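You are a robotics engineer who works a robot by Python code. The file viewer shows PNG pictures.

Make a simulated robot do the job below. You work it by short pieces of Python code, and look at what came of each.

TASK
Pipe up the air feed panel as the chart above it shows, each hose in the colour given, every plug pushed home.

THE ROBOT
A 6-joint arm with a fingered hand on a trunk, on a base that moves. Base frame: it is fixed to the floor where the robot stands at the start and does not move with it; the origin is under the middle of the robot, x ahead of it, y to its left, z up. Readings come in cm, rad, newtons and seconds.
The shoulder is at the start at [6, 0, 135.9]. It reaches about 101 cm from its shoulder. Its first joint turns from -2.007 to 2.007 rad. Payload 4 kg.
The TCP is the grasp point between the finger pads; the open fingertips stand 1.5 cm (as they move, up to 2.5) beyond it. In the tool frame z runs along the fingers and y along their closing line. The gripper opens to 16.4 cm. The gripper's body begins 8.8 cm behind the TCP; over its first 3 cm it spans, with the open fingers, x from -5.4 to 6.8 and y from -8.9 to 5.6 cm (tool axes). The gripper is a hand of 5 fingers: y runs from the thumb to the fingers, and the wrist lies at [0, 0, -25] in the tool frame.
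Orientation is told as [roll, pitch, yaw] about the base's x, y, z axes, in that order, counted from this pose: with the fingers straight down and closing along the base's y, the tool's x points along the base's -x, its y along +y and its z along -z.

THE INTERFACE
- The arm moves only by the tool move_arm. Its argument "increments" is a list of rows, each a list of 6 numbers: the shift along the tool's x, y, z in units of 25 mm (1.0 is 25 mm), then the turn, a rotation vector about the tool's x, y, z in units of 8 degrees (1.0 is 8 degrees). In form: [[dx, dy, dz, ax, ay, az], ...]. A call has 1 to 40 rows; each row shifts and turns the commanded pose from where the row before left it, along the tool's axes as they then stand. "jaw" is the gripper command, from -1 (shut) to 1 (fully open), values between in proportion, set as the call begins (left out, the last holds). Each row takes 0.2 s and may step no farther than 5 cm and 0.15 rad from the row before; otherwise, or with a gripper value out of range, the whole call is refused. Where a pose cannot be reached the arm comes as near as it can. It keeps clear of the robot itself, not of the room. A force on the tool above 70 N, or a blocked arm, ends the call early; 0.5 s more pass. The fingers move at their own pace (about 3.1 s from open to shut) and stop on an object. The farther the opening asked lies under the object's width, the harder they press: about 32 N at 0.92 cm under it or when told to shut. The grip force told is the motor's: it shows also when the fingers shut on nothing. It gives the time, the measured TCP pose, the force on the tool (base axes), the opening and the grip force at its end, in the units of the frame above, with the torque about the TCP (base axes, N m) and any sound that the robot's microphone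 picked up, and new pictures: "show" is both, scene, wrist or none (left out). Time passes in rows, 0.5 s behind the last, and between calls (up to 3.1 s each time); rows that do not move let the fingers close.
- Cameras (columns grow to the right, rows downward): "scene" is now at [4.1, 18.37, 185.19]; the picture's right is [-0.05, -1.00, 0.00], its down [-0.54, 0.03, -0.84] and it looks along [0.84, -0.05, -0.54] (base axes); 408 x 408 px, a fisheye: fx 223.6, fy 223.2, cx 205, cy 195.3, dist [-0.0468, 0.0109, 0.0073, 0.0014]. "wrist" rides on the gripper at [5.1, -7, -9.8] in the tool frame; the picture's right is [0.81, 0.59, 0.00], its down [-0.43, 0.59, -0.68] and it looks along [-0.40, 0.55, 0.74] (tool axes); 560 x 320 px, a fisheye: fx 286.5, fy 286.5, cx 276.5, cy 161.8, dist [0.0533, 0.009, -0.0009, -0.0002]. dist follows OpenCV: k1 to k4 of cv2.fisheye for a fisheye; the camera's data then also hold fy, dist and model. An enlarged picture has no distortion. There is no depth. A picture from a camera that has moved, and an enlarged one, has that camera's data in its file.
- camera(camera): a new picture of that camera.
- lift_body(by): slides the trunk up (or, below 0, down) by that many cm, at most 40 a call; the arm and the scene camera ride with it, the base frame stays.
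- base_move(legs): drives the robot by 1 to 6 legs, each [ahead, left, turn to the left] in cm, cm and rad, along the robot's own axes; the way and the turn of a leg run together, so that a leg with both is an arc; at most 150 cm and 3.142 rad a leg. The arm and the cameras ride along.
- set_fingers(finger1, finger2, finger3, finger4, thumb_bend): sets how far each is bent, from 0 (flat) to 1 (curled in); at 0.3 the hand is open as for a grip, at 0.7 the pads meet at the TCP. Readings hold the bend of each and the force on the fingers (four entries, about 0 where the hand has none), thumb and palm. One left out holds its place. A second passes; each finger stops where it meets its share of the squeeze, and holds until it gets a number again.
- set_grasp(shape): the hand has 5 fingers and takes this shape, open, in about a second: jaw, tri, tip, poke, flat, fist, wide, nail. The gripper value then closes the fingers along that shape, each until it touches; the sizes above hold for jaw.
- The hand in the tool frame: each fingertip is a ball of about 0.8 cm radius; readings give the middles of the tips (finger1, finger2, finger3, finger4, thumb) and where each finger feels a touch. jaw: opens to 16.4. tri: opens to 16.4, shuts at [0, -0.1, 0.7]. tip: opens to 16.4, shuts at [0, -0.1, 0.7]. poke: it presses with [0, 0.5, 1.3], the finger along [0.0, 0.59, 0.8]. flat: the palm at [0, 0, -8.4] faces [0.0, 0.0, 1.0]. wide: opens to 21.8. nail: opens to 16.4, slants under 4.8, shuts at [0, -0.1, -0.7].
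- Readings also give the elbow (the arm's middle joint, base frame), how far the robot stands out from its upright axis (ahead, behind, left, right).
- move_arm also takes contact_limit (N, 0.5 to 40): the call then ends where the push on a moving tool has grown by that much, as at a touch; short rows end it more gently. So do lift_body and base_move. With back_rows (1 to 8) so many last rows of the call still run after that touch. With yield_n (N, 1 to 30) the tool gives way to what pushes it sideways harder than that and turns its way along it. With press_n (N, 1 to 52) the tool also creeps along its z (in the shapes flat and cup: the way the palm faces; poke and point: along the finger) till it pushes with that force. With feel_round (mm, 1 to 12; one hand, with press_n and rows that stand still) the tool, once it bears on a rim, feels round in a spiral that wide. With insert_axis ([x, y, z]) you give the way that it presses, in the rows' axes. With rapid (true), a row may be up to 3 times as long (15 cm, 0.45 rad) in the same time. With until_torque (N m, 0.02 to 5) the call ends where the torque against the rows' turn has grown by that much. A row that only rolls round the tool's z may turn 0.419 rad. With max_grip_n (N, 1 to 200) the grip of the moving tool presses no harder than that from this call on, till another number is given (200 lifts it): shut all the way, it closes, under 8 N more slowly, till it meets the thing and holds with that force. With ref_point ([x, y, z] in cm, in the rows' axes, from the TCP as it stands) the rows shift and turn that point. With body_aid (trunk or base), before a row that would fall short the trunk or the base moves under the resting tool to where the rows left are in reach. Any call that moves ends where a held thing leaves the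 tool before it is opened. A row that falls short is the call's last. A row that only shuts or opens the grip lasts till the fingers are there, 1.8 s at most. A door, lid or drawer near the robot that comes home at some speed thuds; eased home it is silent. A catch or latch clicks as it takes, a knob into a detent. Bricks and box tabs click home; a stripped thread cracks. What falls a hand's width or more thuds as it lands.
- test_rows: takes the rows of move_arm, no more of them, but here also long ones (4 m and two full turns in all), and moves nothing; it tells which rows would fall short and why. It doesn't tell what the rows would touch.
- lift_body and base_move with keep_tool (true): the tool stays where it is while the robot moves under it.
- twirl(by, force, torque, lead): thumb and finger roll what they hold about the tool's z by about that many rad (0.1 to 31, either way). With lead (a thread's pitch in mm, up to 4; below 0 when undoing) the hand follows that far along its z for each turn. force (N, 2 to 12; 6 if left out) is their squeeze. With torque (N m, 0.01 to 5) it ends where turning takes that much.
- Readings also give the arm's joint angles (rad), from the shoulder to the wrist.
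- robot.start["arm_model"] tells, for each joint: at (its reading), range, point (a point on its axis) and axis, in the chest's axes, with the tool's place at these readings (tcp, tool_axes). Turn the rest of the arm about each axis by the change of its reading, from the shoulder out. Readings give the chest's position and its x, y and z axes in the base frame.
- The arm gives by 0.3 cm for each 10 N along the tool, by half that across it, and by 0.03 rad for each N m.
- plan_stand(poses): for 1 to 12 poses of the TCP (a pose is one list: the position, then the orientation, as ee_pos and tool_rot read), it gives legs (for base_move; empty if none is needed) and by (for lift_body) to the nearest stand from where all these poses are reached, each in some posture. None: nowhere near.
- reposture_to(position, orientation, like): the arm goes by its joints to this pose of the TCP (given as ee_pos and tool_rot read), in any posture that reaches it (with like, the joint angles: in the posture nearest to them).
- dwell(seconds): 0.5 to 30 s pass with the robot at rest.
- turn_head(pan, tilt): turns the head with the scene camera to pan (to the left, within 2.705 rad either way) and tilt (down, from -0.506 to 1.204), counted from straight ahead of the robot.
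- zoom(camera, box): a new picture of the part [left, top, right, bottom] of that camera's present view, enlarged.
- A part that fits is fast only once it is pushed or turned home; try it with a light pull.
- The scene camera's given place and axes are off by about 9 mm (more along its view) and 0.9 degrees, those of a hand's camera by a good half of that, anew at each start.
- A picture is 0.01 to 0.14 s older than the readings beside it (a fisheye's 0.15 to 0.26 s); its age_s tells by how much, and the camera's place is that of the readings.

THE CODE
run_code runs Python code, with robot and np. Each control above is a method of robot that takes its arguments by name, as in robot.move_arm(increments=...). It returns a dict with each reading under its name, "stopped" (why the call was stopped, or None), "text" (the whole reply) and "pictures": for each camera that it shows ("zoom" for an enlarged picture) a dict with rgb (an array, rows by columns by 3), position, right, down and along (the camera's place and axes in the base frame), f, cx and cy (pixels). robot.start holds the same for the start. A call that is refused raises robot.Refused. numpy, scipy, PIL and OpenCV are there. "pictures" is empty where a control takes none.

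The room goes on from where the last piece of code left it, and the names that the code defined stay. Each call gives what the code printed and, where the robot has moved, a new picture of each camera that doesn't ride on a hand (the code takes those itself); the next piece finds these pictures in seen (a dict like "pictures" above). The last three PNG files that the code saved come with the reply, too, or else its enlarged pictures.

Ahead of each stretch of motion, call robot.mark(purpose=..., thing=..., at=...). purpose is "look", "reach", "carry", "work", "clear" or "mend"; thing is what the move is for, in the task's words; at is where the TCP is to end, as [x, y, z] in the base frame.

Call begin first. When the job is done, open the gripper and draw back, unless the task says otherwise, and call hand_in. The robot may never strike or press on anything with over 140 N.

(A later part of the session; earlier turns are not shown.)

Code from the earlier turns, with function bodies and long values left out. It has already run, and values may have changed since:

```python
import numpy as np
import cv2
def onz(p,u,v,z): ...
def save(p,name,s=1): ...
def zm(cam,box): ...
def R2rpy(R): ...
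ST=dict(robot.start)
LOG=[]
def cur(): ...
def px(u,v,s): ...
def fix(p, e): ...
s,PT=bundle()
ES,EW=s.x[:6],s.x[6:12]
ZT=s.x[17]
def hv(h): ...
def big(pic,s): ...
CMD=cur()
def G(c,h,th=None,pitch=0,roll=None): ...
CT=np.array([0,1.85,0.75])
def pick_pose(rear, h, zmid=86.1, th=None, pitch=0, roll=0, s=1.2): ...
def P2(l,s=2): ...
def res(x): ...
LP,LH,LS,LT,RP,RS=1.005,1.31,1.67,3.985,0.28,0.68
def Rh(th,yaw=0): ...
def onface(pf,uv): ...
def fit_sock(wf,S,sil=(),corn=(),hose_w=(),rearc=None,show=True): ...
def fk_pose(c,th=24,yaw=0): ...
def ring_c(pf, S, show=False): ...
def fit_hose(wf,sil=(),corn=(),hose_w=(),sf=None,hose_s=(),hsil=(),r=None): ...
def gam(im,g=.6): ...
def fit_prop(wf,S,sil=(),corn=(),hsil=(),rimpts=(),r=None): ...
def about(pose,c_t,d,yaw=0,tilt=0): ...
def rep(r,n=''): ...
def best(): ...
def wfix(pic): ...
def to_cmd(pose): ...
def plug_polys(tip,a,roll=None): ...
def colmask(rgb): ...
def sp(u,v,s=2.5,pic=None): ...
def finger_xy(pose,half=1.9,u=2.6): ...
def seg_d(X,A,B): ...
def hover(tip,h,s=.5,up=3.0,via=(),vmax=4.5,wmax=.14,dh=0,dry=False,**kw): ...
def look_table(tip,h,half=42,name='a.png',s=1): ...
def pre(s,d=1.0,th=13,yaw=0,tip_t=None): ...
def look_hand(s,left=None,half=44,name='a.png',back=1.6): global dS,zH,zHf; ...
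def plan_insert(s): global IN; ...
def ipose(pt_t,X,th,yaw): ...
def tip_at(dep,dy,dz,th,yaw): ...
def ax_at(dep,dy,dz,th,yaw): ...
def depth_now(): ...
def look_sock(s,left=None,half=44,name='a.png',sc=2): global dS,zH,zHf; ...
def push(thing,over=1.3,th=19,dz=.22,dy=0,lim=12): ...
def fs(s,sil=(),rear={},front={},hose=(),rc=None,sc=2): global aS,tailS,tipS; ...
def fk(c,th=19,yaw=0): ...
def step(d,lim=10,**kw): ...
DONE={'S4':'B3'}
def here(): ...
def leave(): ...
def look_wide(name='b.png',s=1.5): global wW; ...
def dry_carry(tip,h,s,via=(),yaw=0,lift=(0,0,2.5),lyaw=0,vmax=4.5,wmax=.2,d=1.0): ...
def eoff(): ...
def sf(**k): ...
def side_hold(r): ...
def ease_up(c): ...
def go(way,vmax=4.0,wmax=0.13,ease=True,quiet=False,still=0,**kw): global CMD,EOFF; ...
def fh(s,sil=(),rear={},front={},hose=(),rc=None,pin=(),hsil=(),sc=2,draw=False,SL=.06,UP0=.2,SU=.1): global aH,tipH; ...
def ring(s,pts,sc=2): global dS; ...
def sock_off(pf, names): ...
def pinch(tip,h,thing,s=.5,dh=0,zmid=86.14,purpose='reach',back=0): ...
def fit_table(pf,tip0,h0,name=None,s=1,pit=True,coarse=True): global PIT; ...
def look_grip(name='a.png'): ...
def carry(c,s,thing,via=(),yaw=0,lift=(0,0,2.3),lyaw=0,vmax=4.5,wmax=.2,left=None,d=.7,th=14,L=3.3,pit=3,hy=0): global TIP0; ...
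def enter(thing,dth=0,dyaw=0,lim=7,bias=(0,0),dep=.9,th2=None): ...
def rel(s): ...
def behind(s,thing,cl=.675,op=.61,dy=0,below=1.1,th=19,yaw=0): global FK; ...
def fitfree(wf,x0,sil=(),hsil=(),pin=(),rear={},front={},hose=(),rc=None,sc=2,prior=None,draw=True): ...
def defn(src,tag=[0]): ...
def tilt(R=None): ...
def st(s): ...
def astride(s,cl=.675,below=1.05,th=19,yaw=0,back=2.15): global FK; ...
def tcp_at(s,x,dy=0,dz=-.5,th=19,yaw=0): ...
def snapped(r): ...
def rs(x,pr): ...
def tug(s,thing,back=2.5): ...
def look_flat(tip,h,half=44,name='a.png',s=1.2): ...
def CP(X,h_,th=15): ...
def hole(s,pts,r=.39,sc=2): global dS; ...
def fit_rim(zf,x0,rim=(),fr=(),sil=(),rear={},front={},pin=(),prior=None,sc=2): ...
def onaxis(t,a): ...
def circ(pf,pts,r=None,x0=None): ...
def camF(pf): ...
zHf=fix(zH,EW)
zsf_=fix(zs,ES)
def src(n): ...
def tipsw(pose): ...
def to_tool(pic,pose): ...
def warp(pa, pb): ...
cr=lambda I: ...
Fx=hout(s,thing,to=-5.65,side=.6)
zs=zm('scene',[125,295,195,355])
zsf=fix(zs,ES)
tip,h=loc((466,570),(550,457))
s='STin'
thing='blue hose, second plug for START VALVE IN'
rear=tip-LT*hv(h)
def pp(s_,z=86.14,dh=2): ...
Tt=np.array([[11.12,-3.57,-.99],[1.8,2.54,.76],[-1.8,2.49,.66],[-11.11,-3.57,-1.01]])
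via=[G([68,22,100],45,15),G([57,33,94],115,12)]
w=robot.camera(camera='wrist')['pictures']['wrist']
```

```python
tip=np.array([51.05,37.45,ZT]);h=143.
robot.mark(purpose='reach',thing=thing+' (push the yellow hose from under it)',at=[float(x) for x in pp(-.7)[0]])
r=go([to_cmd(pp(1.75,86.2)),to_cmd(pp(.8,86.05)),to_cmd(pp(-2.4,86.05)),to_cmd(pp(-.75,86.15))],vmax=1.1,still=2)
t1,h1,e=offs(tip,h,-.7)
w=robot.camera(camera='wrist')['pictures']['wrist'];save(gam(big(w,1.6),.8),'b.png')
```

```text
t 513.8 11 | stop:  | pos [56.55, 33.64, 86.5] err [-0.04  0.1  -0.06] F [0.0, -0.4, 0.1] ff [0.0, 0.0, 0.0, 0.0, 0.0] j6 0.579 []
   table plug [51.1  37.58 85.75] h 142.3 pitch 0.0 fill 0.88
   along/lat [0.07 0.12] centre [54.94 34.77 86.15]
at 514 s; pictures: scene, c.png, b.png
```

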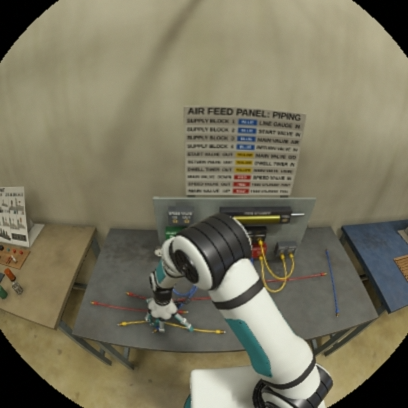

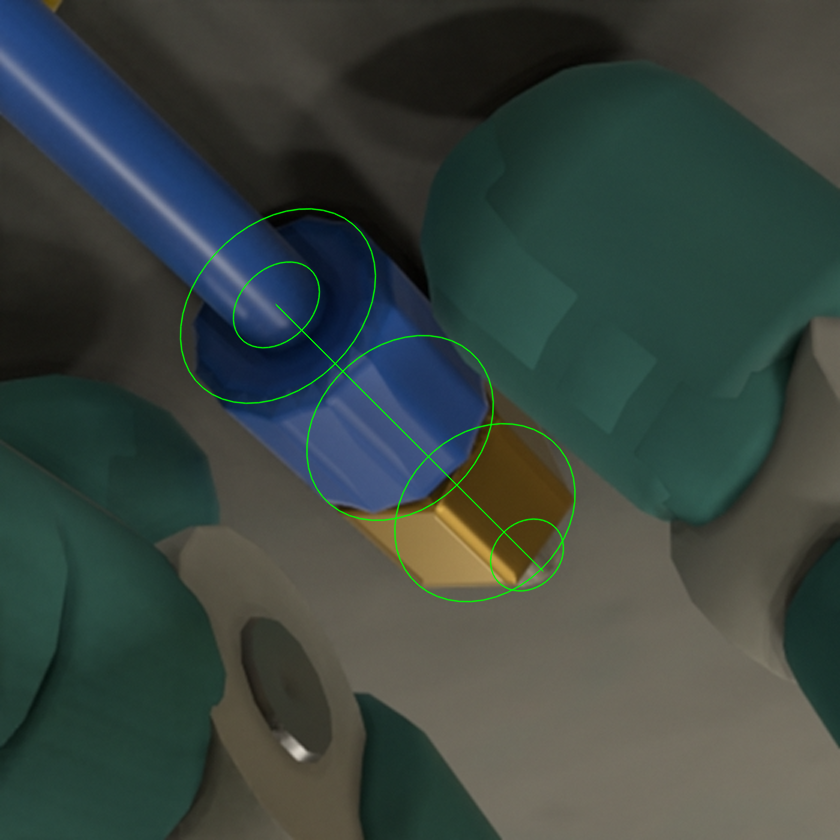

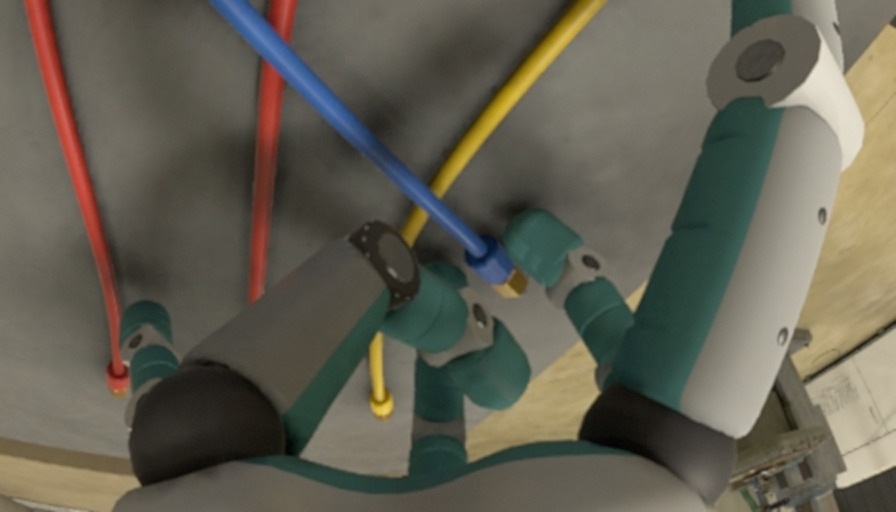

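```python
robot.mark(purpose='reach',thing=thing,at=[float(x) for x in CMD[0]])
ok=close2(t1,h1)
if ok: lift1(s,thing,(.2,0,3.3),0)
```

```text
t 515.1 fingers | stop:  | pos [56.4, 33.75, 86.84] err [-0.19  0.21  0.28] F [-2.4, 2.1, 5.7] ff [0.0, 0.9, 3.7, 0.0, 0.1] j6 0.585 []
   tips [[0.92, 0.88, 1.03], [-0.83, 0.89, 0.97]] pinch z 86.04
t 516.1 6 | stop: stopped in row 3: the held thing left the tool; the commanded pose is  | pos [56.6, 33.63, 87.01] err [0. 0. 0.] F [0.5, 0.8, -0.2] ff [0.0, 0.1, 0.1, 0.1, 0.0] j6 0.59 []
   tips [[11.05, -3.64, -1.04], [0.9, 0.55, 1.0], [-0.87, 0.64, 0.99], [-11.23, -3.6, -1.13]]
at 516 s; pictures: scene, c.png, a.png, b.png
```

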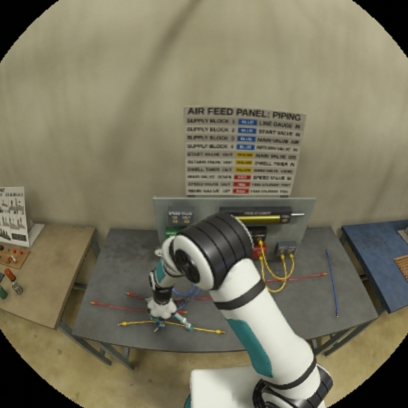

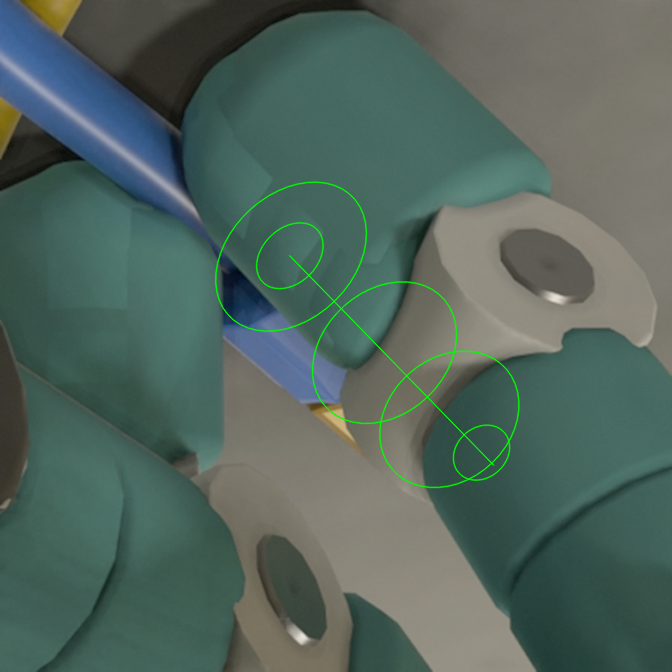

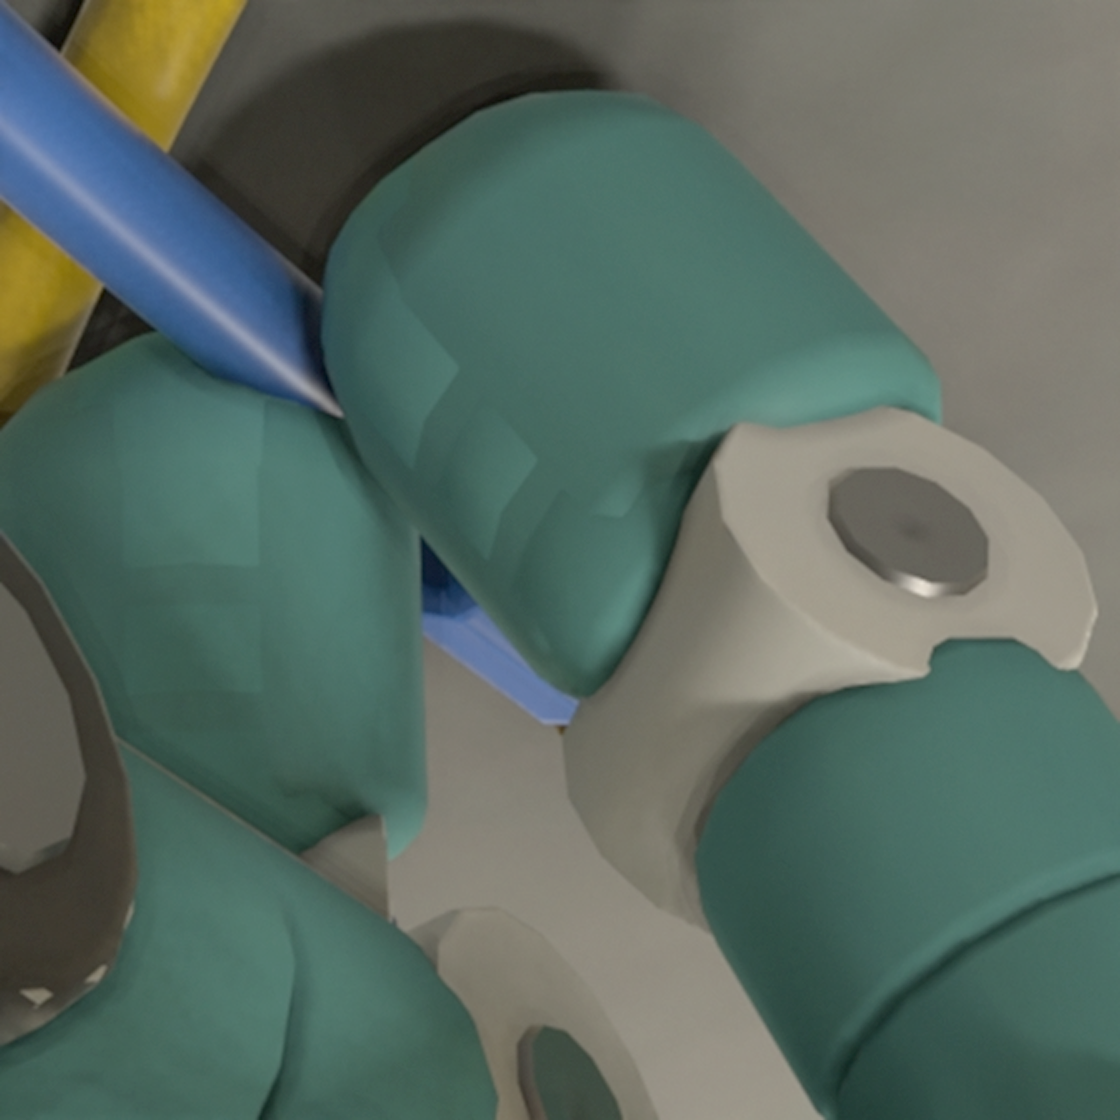

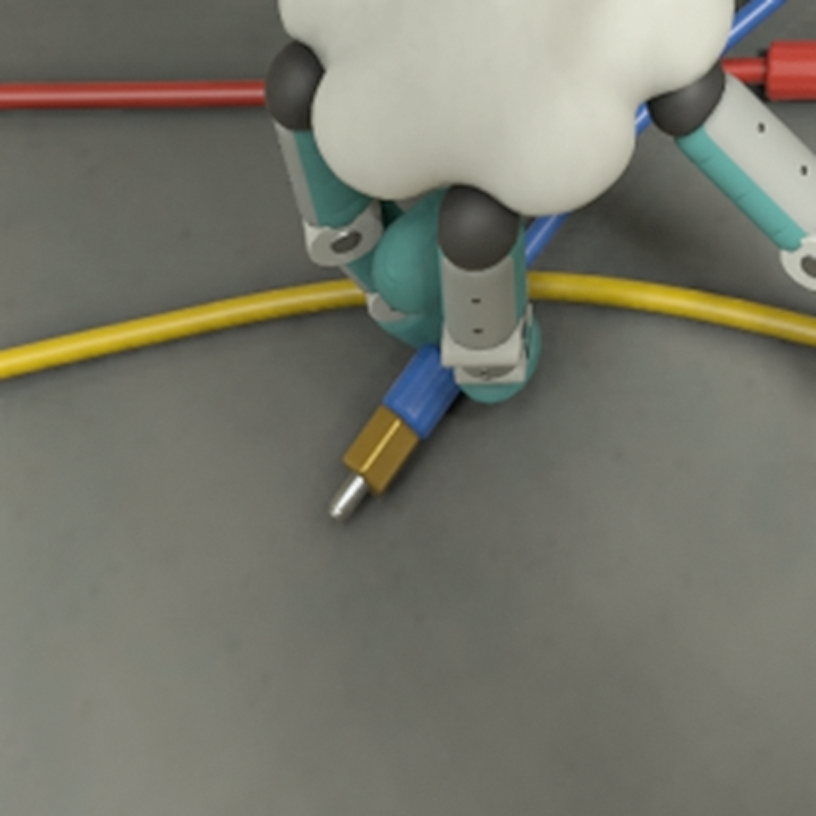

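```python
defn('''
def width():
    T=np.array(ST['fingertips'][1:3]);return T[0,0]-T[1,0]
def lift1(s,thing,d=(0,0,3.0),yaw=0,fs=((.17,0),(.36,.15),(.62,.45),(.87,.8),(1,1))):
    robot.mark(purpose='carry',thing=thing,at=[float(x) for x in PT[s]-6*NX()])
    d=np.array(d,float);pt=pinch_t();p0=(CMD[0],CMD[1]);ps=[about(p0,pt,d*[g,g,f],yaw*g,0) for f,g in fs]
    r=run(ps,still=1)
    if r['stopped'] and 'held thing' in r['stopped'] and width()>1.4: r=run(ps[1:],still=1)
    print('   tips',r['fingertips'][:4]);return width()>1.4
def sides(a=.709,b=.734):
    r=sf(finger1=a,finger4=b);r=upd(robot.dwell(seconds=2.),True);print('   ',r['bend'],r['fingertips'][:4],r['finger forces']);glook()
''')
if lift1(s,thing,(.2,0,2.9),0): sides()
else: glook()
```

```text
t 517.7 6 | stop:  | pos [56.77, 33.59, 89.98] err [-0.03 -0.04  0.07] F [-0.5, 0.2, -0.2] ff [0.0, 0.0, 0.0, 0.0, 0.0] j6 0.637 []
   tips [[11.05, -3.64, -1.04], [0.9, 0.55, 1.0], [-0.87, 0.64, 0.99], [-11.23, -3.6, -1.13]]
t 519.0 fingers | stop:  | pos [56.76, 33.59, 89.95] err [-0.04 -0.04  0.04] F [0.2, -0.2, 0.2] ff [0.0, 0.0, 0.1, 0.0, 0.1] j6 0.635 []
    [0.67, 0.66, 0.66, 0.71, 1.0] [[1.17, -0.52, 0.92], [0.9, 0.73, 0.99], [-0.8, 0.82, 0.97], [-0.72, -0.34, 0.53]] [0.1, 0.0, 0.0, 0.1, 0.1, 0.0]
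at 521 s; pictures: scene, a.png, b.png
```

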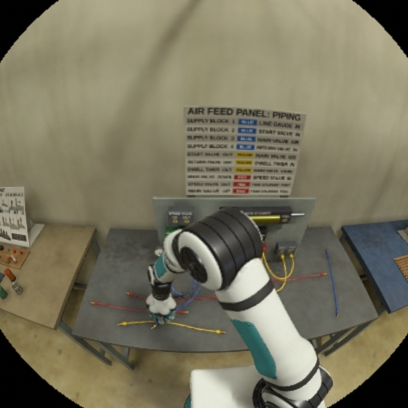

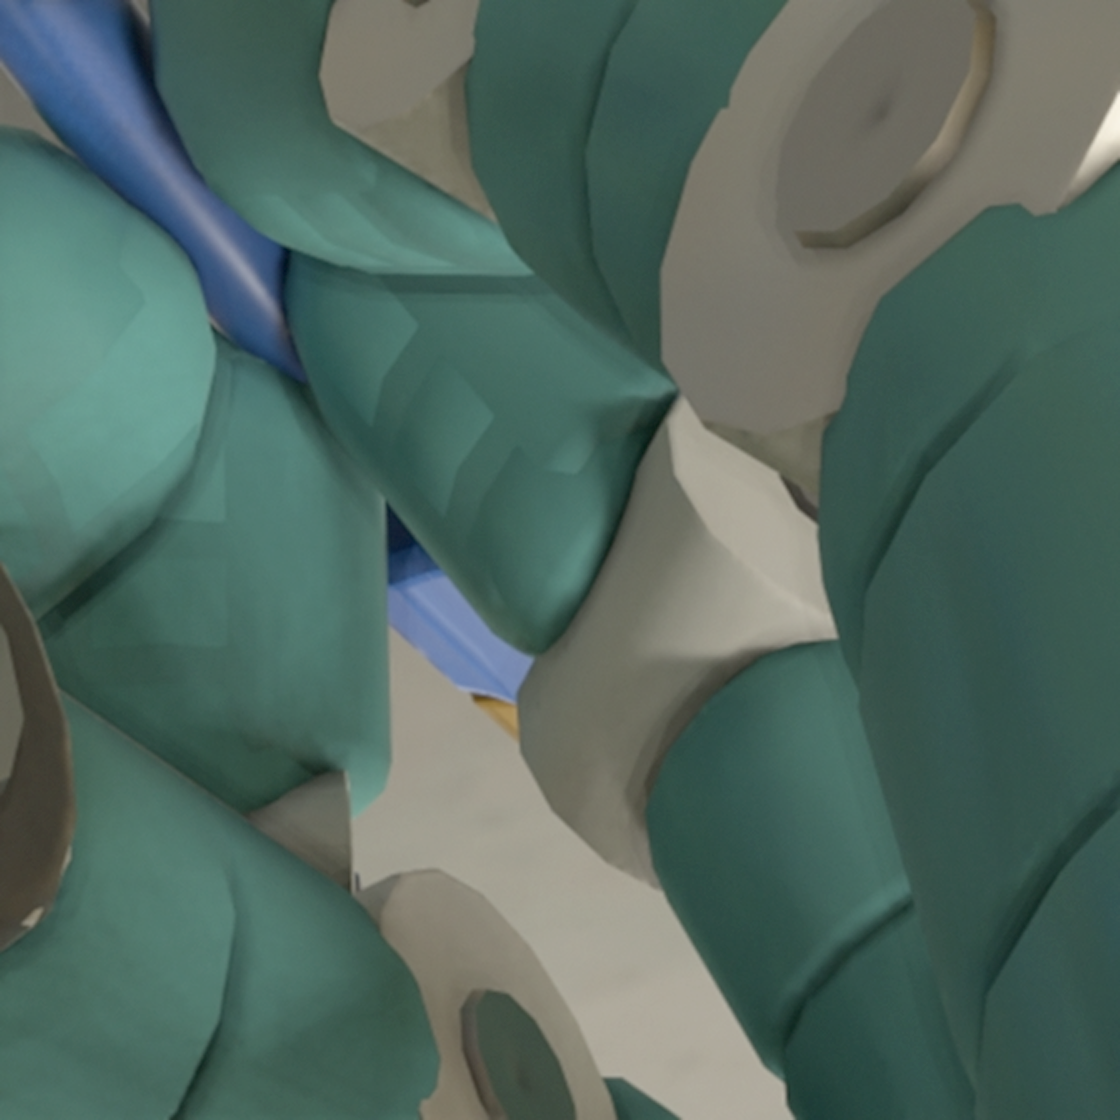

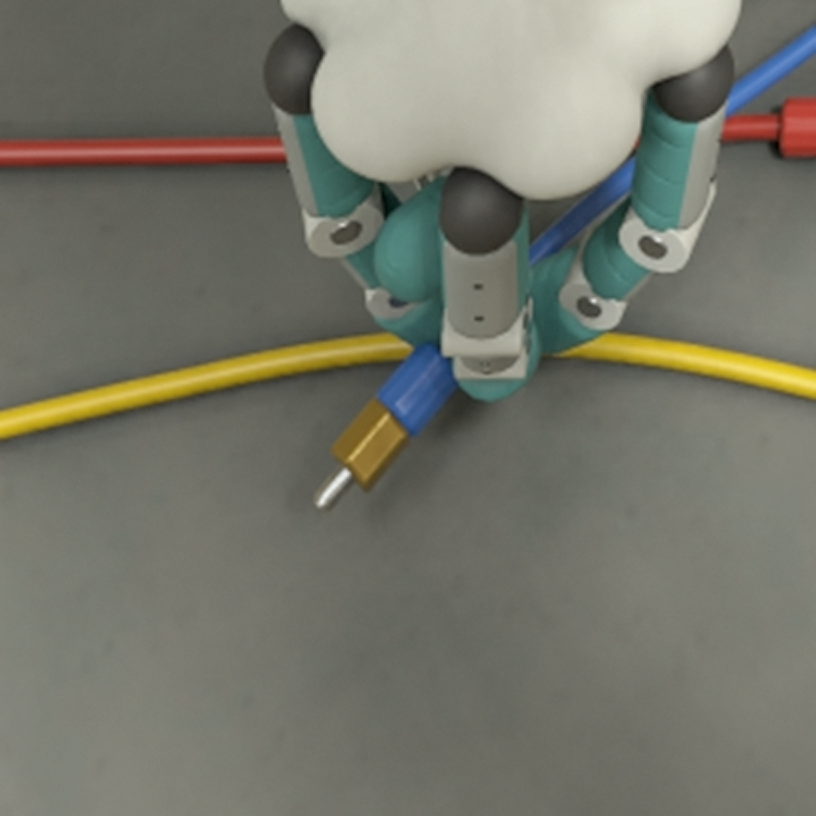

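```python
v_sc=dict(pic=zsf_,sg=.04,shift=1,pin=[(318,506),(318,491),(333,475),(333,505),(348,487)],hsil=[(333,450),(350,429),(368,407),(368,489),(388,465),(406,443)],sil=[(385,383),(405,362),(420,428),(440,405)],hose=[(548,240),(590,208),(622,185),(745,92),(800,52)])
v_now=dict(sil=[(392,628),(425,657),(455,684)],rim=[(392,586),(412,577),(434,569)],fr=[(475,693),(495,699),(514,702)],hsil=[(475,702),(495,720),(514,738)],hose=[(85,60),(150,150),(215,235),(258,310)])
t_,a_=wfit(v_now,[v_sc],yaw=(-2,4),rp=(-19,5),UP=(.25,.15),draw=True);OLD=(zHf,zsf_,cur());setgrip(t_,a_)
via=[to_cmd(G([58,38,95],118,13)),to_cmd(G([65,39.5,101.5],70,15)),to_cmd(G([73.5,33.5,105.5],22,18))]
hcarry(s,thing,via,th=19,yaw=2,d=.9,dry=True,vmax=3,wmax=.11)
```

```text
tip [52.15 37.23 88.49] head 141.2 (in hand -5.2) pitch -6.3 L 4.96 lat -0.07 up 0.13 rms 0.97 sd [0.05 0.07 0.1  0.77 1.27] k [ 0.048 -0.067  0.005  0.001  0.019 -0.004 -0.001] shift [-0.02  0.02  0.    0.  ]
   tip in tool [-0.33  5.44  2.63] rel pitch -18.2 
25 rows th 19.0 yaw 2.0 {'table': (4.1, 'f4', 0), 'panel': (7.34, 'f3', 24), 'blocks': (3.94, 'f3', 24), 'barrel': (19.58, 'body', 24)}
every row is in reach
at 521 s; pictures: scene, b.png, c.png
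```

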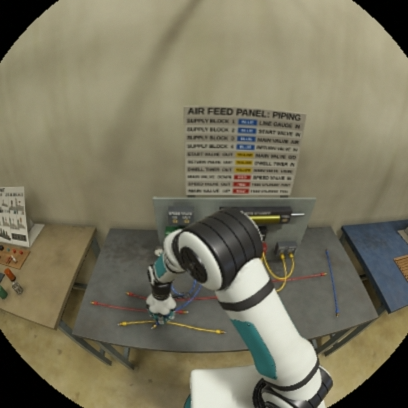

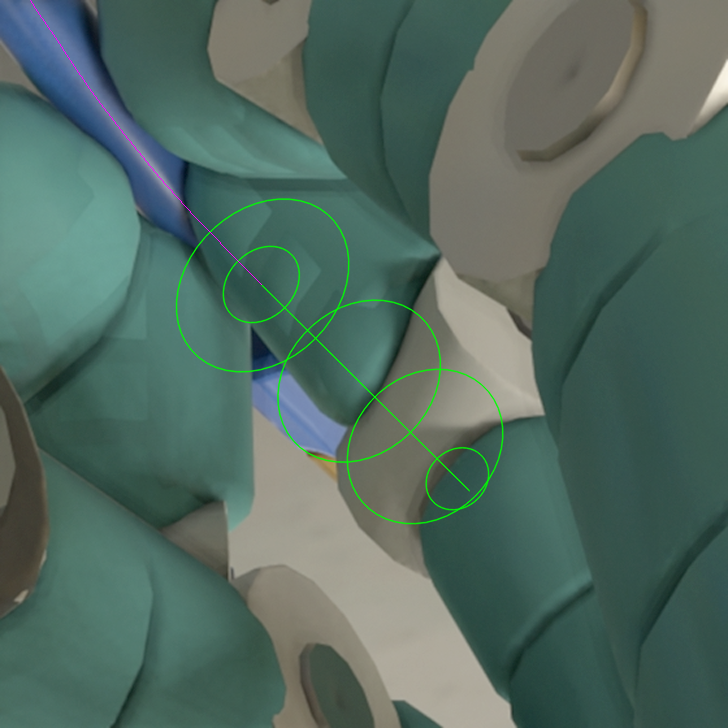

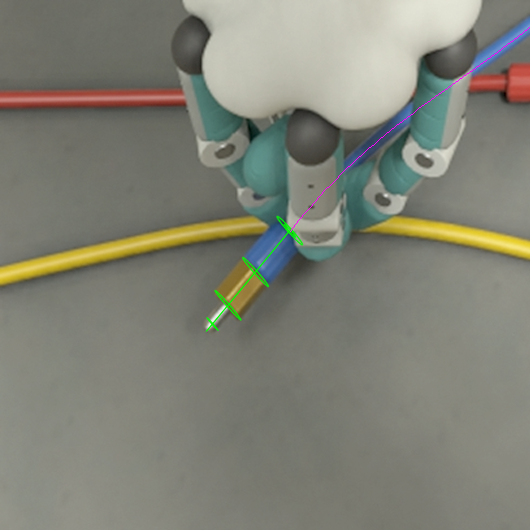

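```python
via=[to_cmd(G([59.5,36.5,95],118,13)),to_cmd(G([66,38,101.5],70,15)),to_cmd(G([73.5,33,105.5],22,18))]
r=hcarry(s,thing,via,th=19,yaw=2,d=.9,vmax=3,wmax=.12);sview(s);socks(s,['STin','STout'])
crop(zHf,(320,500,760,1000),k=4,g=.6,name='c.png')
```

```text
23 rows th 19.0 yaw 2.0 {'table': (4.18, 'f4', 0), 'panel': (7.34, 'f3', 22), 'blocks': (3.94, 'f3', 22), 'barrel': (19.58, 'body', 22)}
t 526.0 25 | stop:  | pos [79.64, 29.79, 104.81] err [-0.11 -0.01 -0.06] F [0.0, -0.2, -0.7] ff [0.0, 0.0, 0.0, 0.0, 0.0] j6 0.667 []
   tips [[0.83, 0.5, 1.03], [-0.77, 0.8, 1.06]] touch [0, 0] bend [0.67, 0.66] rel [-6.16  0.23 -0.09] tcp -7.11 th 18.7
   no ring
socket at [[419. 356.]]
   no ring
   no ring
   dS [0. 0. 0.]
at 526 s; pictures: scene, a.png, b.png, c.png
```

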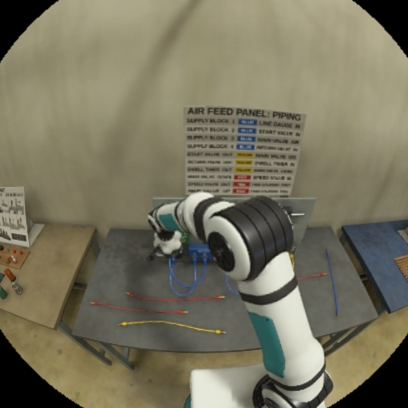

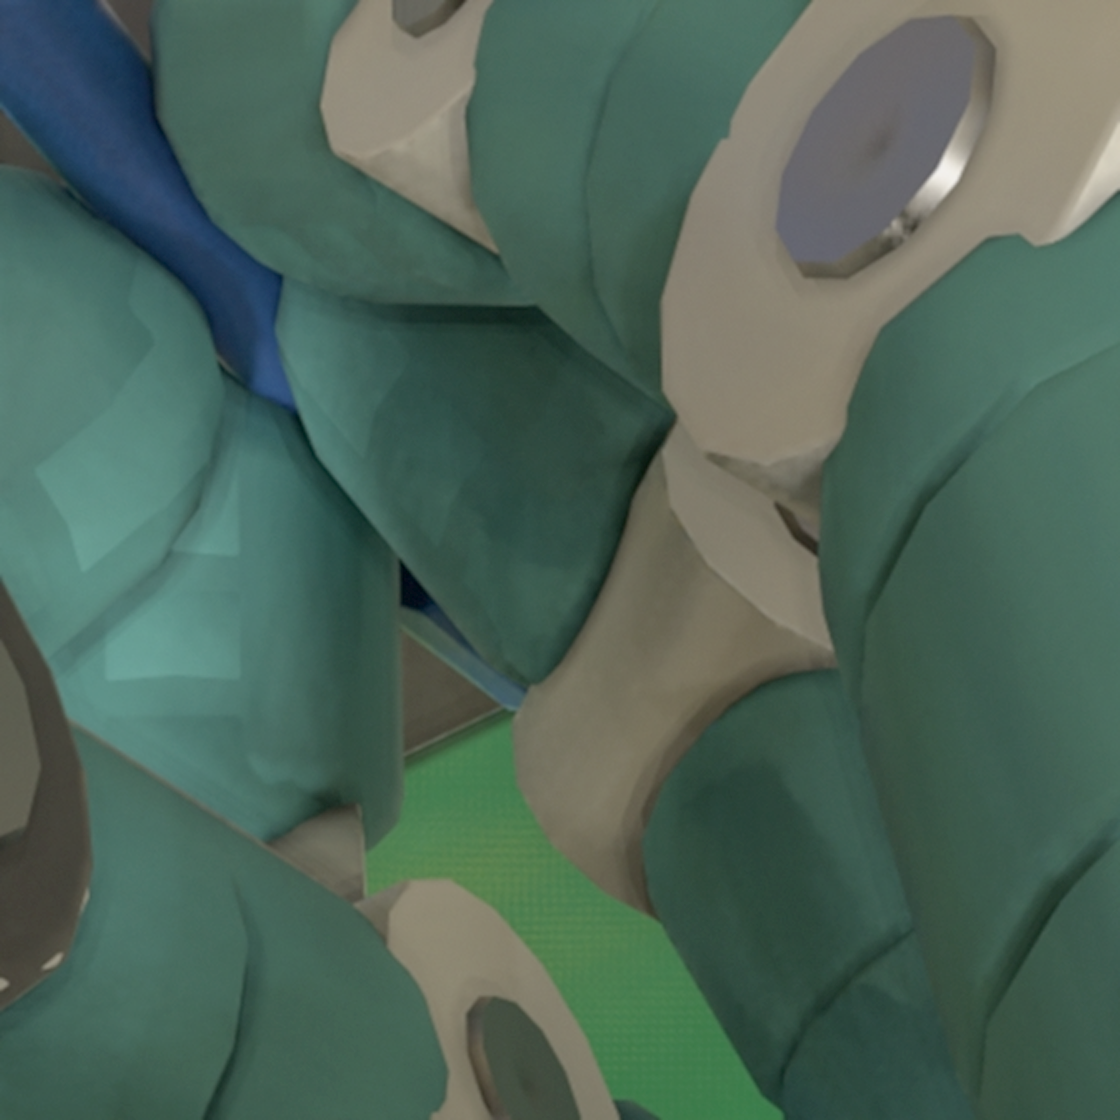

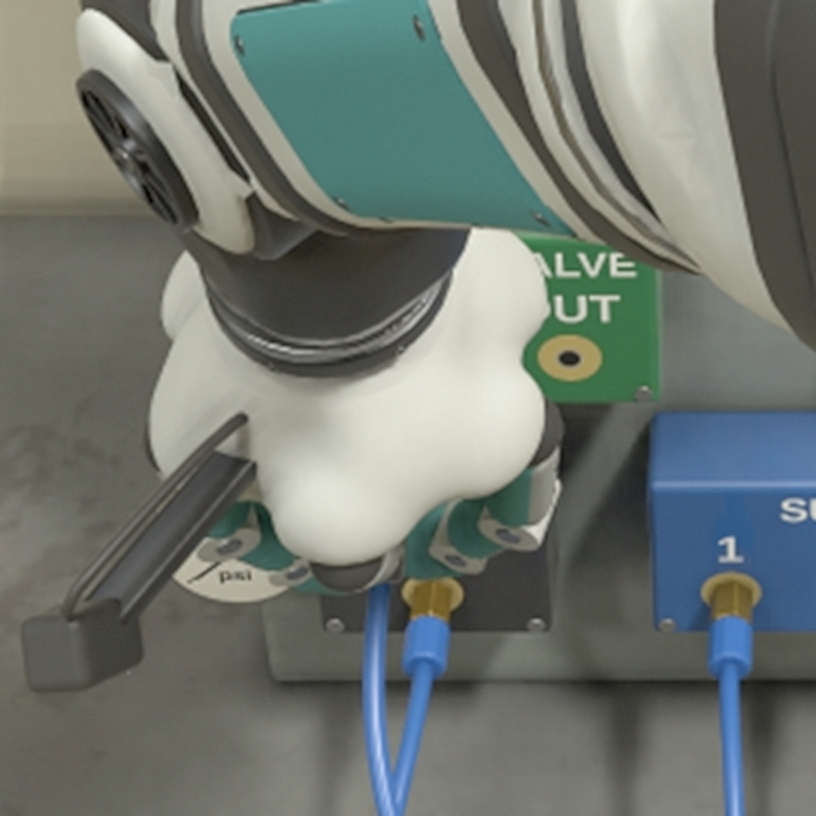

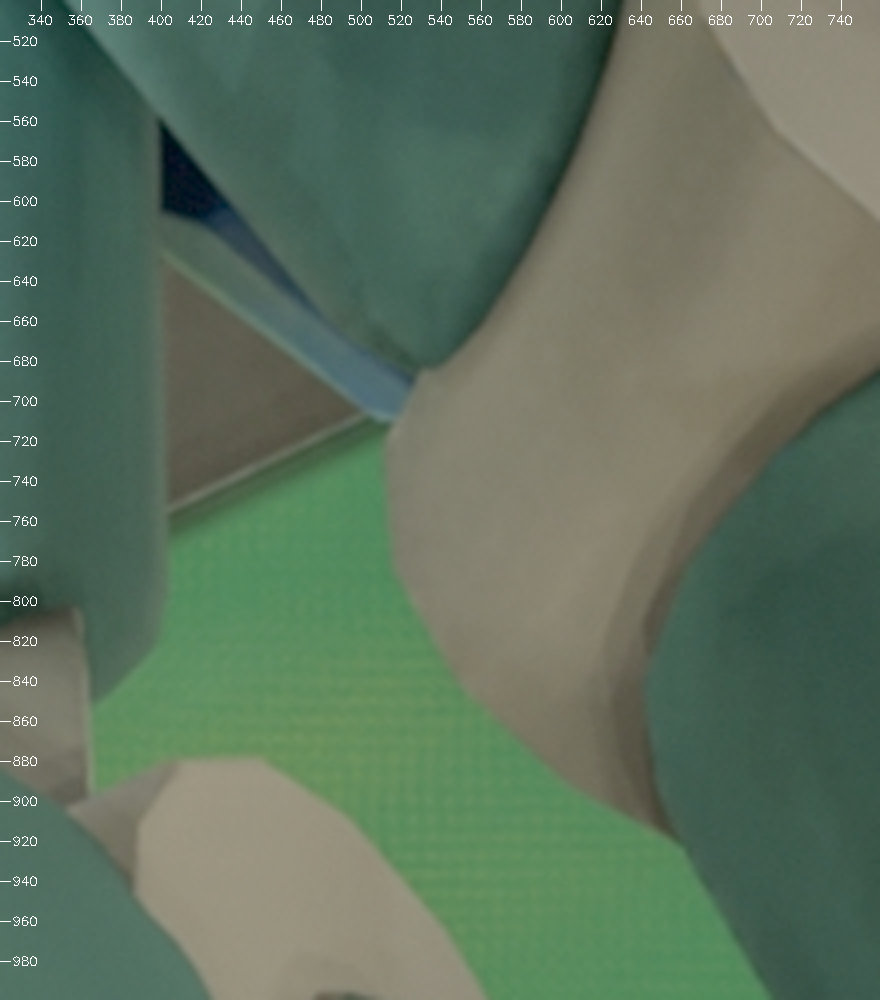

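```python
defn('''
def wide(s,half=150,sc=2,names=None):
    global z3f
    z3=zoom_at('wrist',PT[s],half);z3f=fix(z3,EW);im=gam(big(z3,sc),.7)
    for n in names or PT:
        if (PT[n]-z3f['position'])@z3f['along']<3: continue
        cv2.polylines(im,[np.round((proj(z3f,ringp(PT[n]+dS,NX(),0,.94,np.linspace(0,2*np.pi,40)))+.5)*sc).astype(np.int32)],True,(0,255,0),1)
    save(im,'b.png')
''')
wide(s,150)
print([np.round(onface(zHf,P2([q],2)[0])-PT[s],2) for q in [(406,752),(450,729),(498,704)]])
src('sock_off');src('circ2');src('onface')
```

```text
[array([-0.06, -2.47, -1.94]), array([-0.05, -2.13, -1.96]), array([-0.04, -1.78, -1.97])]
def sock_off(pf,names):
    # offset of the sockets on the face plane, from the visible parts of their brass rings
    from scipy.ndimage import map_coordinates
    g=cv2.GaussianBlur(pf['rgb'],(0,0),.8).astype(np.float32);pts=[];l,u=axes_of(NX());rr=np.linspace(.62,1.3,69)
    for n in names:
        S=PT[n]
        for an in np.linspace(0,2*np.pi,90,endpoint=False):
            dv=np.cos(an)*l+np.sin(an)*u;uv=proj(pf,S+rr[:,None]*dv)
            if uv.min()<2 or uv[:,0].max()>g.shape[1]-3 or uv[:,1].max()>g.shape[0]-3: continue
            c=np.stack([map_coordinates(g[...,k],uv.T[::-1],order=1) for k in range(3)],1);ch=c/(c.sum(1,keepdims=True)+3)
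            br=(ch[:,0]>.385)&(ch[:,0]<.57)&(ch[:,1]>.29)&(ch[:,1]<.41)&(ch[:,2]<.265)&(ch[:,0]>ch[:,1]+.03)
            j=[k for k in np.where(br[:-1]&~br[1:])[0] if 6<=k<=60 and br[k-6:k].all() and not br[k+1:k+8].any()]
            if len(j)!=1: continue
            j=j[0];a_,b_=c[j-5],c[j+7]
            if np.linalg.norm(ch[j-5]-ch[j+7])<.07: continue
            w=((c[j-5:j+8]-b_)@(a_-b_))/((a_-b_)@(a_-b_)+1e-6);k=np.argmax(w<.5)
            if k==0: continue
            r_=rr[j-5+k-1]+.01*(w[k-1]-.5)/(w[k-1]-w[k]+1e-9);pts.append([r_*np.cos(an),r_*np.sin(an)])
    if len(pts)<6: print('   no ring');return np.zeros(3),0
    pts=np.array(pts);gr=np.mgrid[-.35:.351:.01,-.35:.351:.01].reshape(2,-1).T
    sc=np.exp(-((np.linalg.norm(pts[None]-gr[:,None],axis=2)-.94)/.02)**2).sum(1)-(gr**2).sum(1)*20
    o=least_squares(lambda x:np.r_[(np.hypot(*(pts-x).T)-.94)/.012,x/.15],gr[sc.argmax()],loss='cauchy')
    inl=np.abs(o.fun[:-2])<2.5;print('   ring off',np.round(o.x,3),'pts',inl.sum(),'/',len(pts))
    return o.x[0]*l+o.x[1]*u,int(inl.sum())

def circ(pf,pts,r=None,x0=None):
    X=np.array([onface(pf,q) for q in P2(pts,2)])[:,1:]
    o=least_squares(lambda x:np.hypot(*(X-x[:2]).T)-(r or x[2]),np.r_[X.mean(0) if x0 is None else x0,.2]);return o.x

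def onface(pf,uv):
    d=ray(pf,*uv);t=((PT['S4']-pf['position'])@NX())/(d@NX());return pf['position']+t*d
at 526 s; pictures: b.png
```

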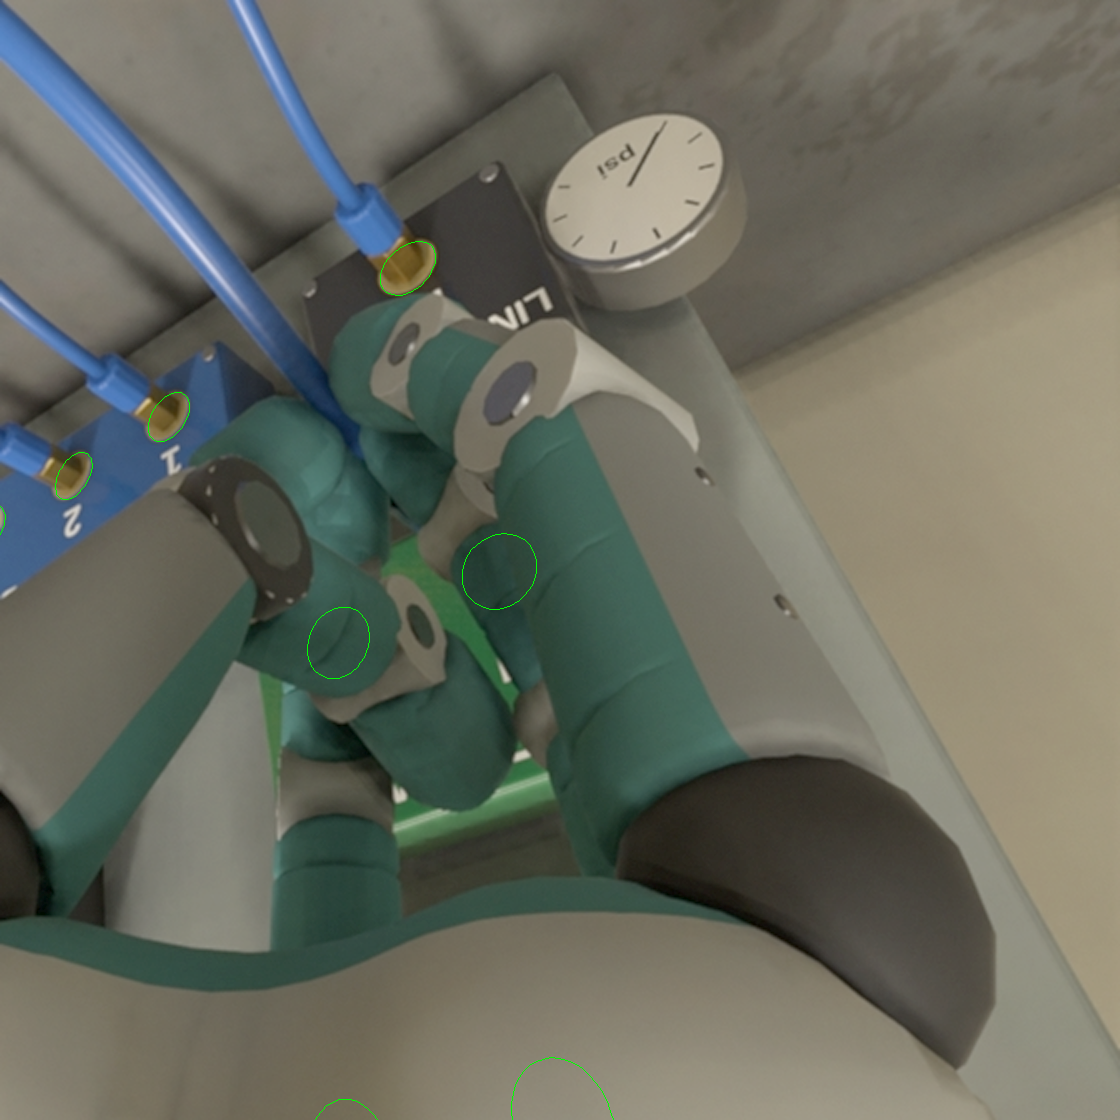

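```python
socks(s,['LG','S1','S2'])
v_now=dict(sil=[(402,627),(435,653),(470,680),(503,706)],rim=[(402,604),(420,609),(434,604)],fr=[(510,710),(518,709)],hose=[(72,85),(140,180),(210,265),(252,340)])
for rp in((-18.2,1.2),(-18.2,4)):
    t2,a2=wfit(v_now,[dict(pic=zsf_,sg=.06,shift=1,hose=[(378,595),(374,660),(376,730),(385,790)])],yaw=(-2,4),rp=rp,UP=(.15,.08),s=s,LAT=(-.05,.06))
A0=warp(to_tool(OLD[0],OLD[2]),to_tool(zHf,cur()))
cr=lambda I:cv2.resize(I[0:400,0:300],None,fx=2.6,fy=2.6,interpolation=cv2.INTER_CUBIC)
save(np.hstack([gam(cr(A0),.7),gam(cr(zHf['rgb']),.55)]),'a.png')
```

```text
ring off [ 0.027 -0.01 ] pts 31 / 70
   ring off [-0.017 -0.012] pts 59 / 69
   ring off [-0.055 -0.014] pts 60 / 71
   dS [-0.05  0.02  0.04]
tip [ 85.75  29.66 104.01] head -0.1 (in hand -2.1) pitch 0.4 L 5.16 lat 0.03 up 0.08 rms 0.68 sd [0.16 0.12 0.14 1.09 1.17] k [ 0.041 -0.036  0.019  0.001  0.097  0.003  0.   ] shift [0.02 0.01 0.   0.  ]
   tip in tool [-0.18  5.53  2.72] rel pitch -18.3 [-0.95  0.14 -0.24]
tip [ 85.76  29.62 103.94] head -0.6 (in hand -2.5) pitch -0.3 L 5.17 lat 0.03 up 0.08 rms 0.68 sd [0.16 0.21 0.29 2.1  3.05] k [ 0.041 -0.032  0.019  0.001  0.103  0.003  0.   ] shift [0.01 0.   0.   0.  ]
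   tip in tool [-0.23  5.52  2.78] rel pitch -19.0 [-0.94  0.09 -0.3 ]
at 526 s; pictures: a.png
```

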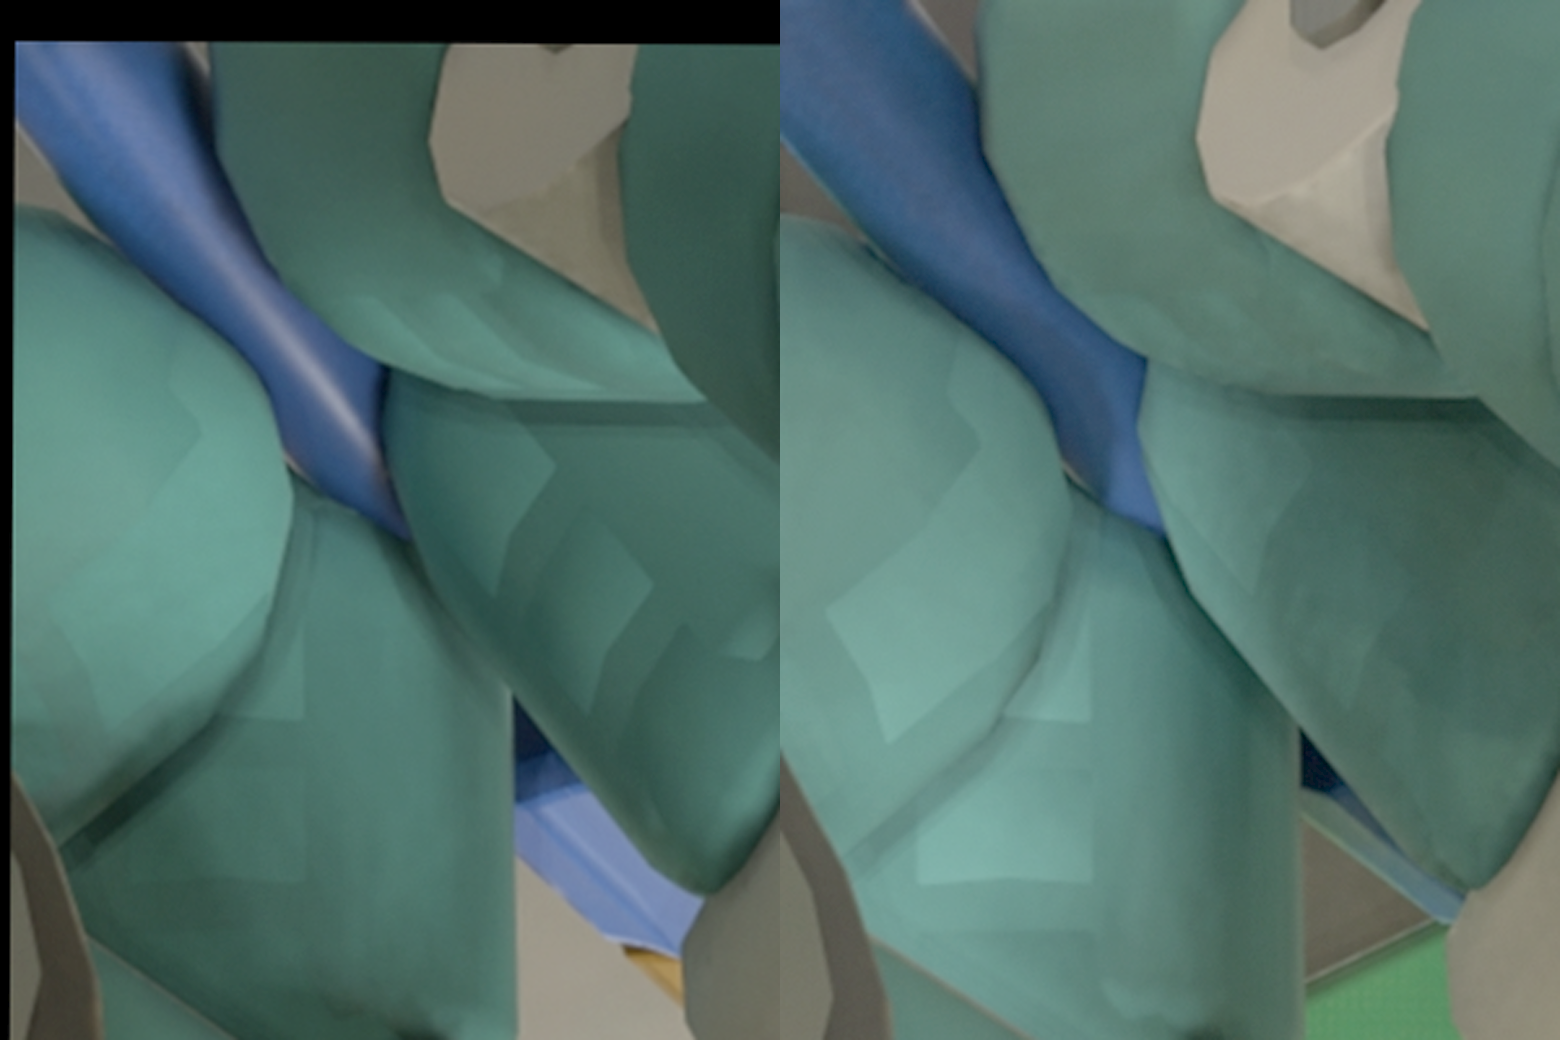

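```python
t_,a_=wfit(v_now,[],yaw=(-2,4),rp=(-17.3,1.2),UP=(.13,.08),s=s,LAT=(-.05,.06))
dS=np.array([-.03,.03,0.]);setgrip(t_,a_);e=aim(s,thing,['LG','S1','S2'],d=.42);dS_=dS.copy();hlook(s);dS=dS_;crop(zHf,(320,500,760,1000),k=4,g=.6,name='a.png')
```

```text
tip [ 85.72  29.72 104.08] head 0.7 (in hand -1.2) pitch 1.1 L 5.13 lat 0.04 up 0.08 rms 0.62 sd [0.14 0.11 0.14 1.08 1.2 ] k [ 0.038 -0.085 -0.002 -0.     0.017  0.001  0.   ] shift [0. 0. 0. 0.]
   tip in tool [-0.12  5.52  2.64] rel pitch -17.5 [-0.98  0.2  -0.17]
t 526.9 4 | stop:  | pos [80.29, 29.57, 105.03] err [-0.04 -0.06  0.04] F [-0.6, -0.4, 0.3] ff [0.1, 0.1, 0.0, 0.0, 0.0] j6 0.672 []
   ring off [ 0.08  -0.196] pts 26 / 56
   ring off [ 0.069 -0.204] pts 63 / 71
   ring off [ 0.023 -0.216] pts 63 / 72
   dS [-0.07  0.11 -0.13]
   tip [-0.31 -0.1   0.22]
   no ring
at 527 s; pictures: scene, a.png
```

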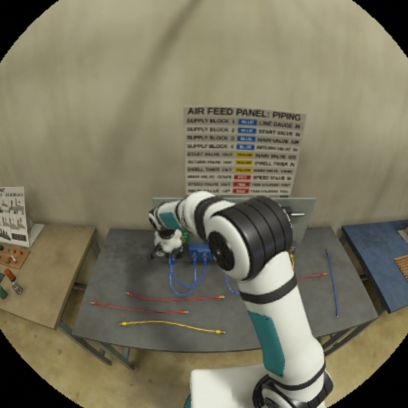

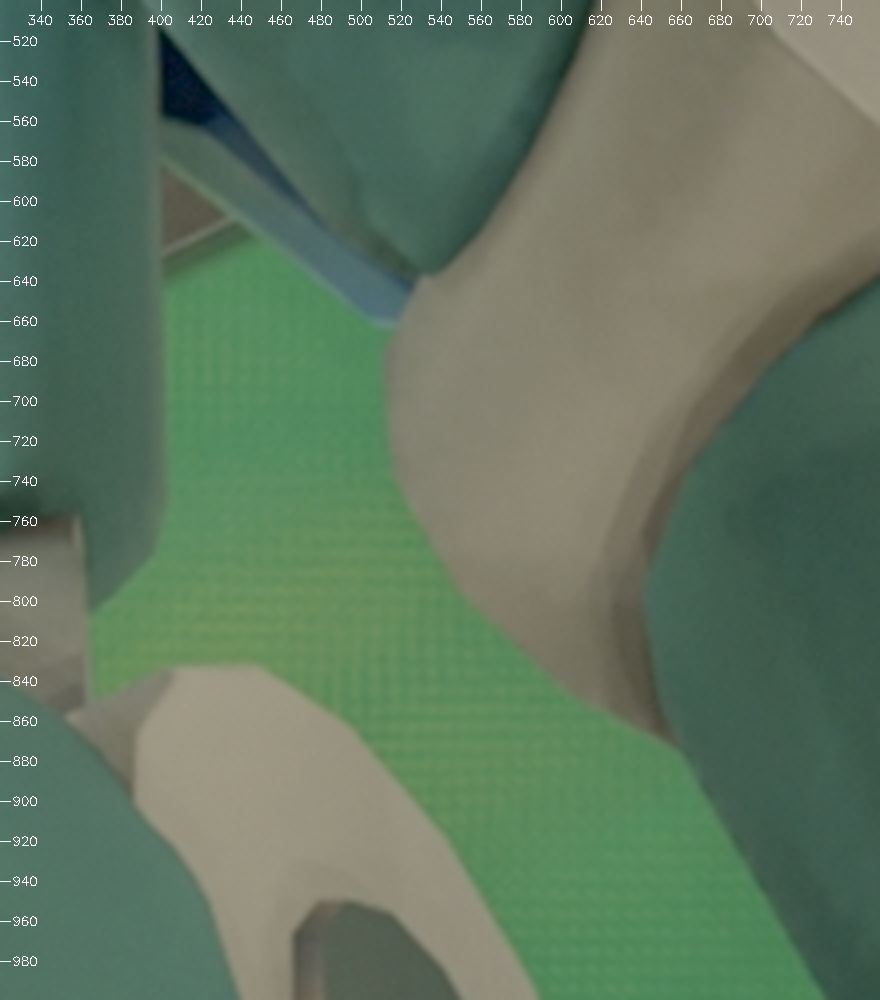

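```python
E_=[onface(zHf,P2([q],2)[0])-PT[s] for q in [(403,625),(418,617),(434,608)]];print(np.round(E_,2))
print(ST['tool_rot'],LOG[-2]['tool_rot'],R2rpy(CMD[1]))
dS=np.array([0,.07,np.mean(E_,0)[2]+1.94]);print(tipnow(s))
```

```text
[[-0.06 -2.23 -2.1 ]
 [-0.05 -2.11 -2.11]
 [-0.05 -1.99 -2.11]]
[0.326, 0.002, -1.56] [0.326, 0.002, -1.562] [ 0.332  0.    -1.561]
[-0.379 -0.066  0.262]
at 527 s; pictures: none, as the robot has not moved
```

```python
dS=np.array([-.04,.07,-.13]);print(tipnow(s));d=feed(s,thing,gain=.7,dep=.78);dS_=dS.copy();socks(s,['LG','S1','S2']);print(rel(s));crop(zHf,(320,480,620,780),k=5,g=.55,name='b.png')
```

```text
[-0.339 -0.066  0.225]
t 528.5 7 | stop:  | pos [81.24, 29.5, 104.78] err [-0.2  -0.16 -0.05] F [-3.4, -0.3, -0.3] ff [0.0, 0.0, 0.1, 0.1, 0.0] j6 0.682 []
   tips [[0.83, 0.5, 1.03], [-0.92, 0.75, 1.17]] touch [0, 0] bend [0.67, 0.66] rel [-4.53 -0.12 -0.13] tcp -5.51 th 18.6
   no ring
   tip by fingers [ 0.6  -0.22 -0.1 ]
   ring off [0.07  0.021] pts 38 / 57
   ring off [0.091 0.006] pts 65 / 71
   ring off [0.086 0.011] pts 62 / 69
   dS [ 0.02  0.06 -0.02]
[-4.59 -0.11 -0.25]
at 529 s; pictures: scene, a.png, b.png
```

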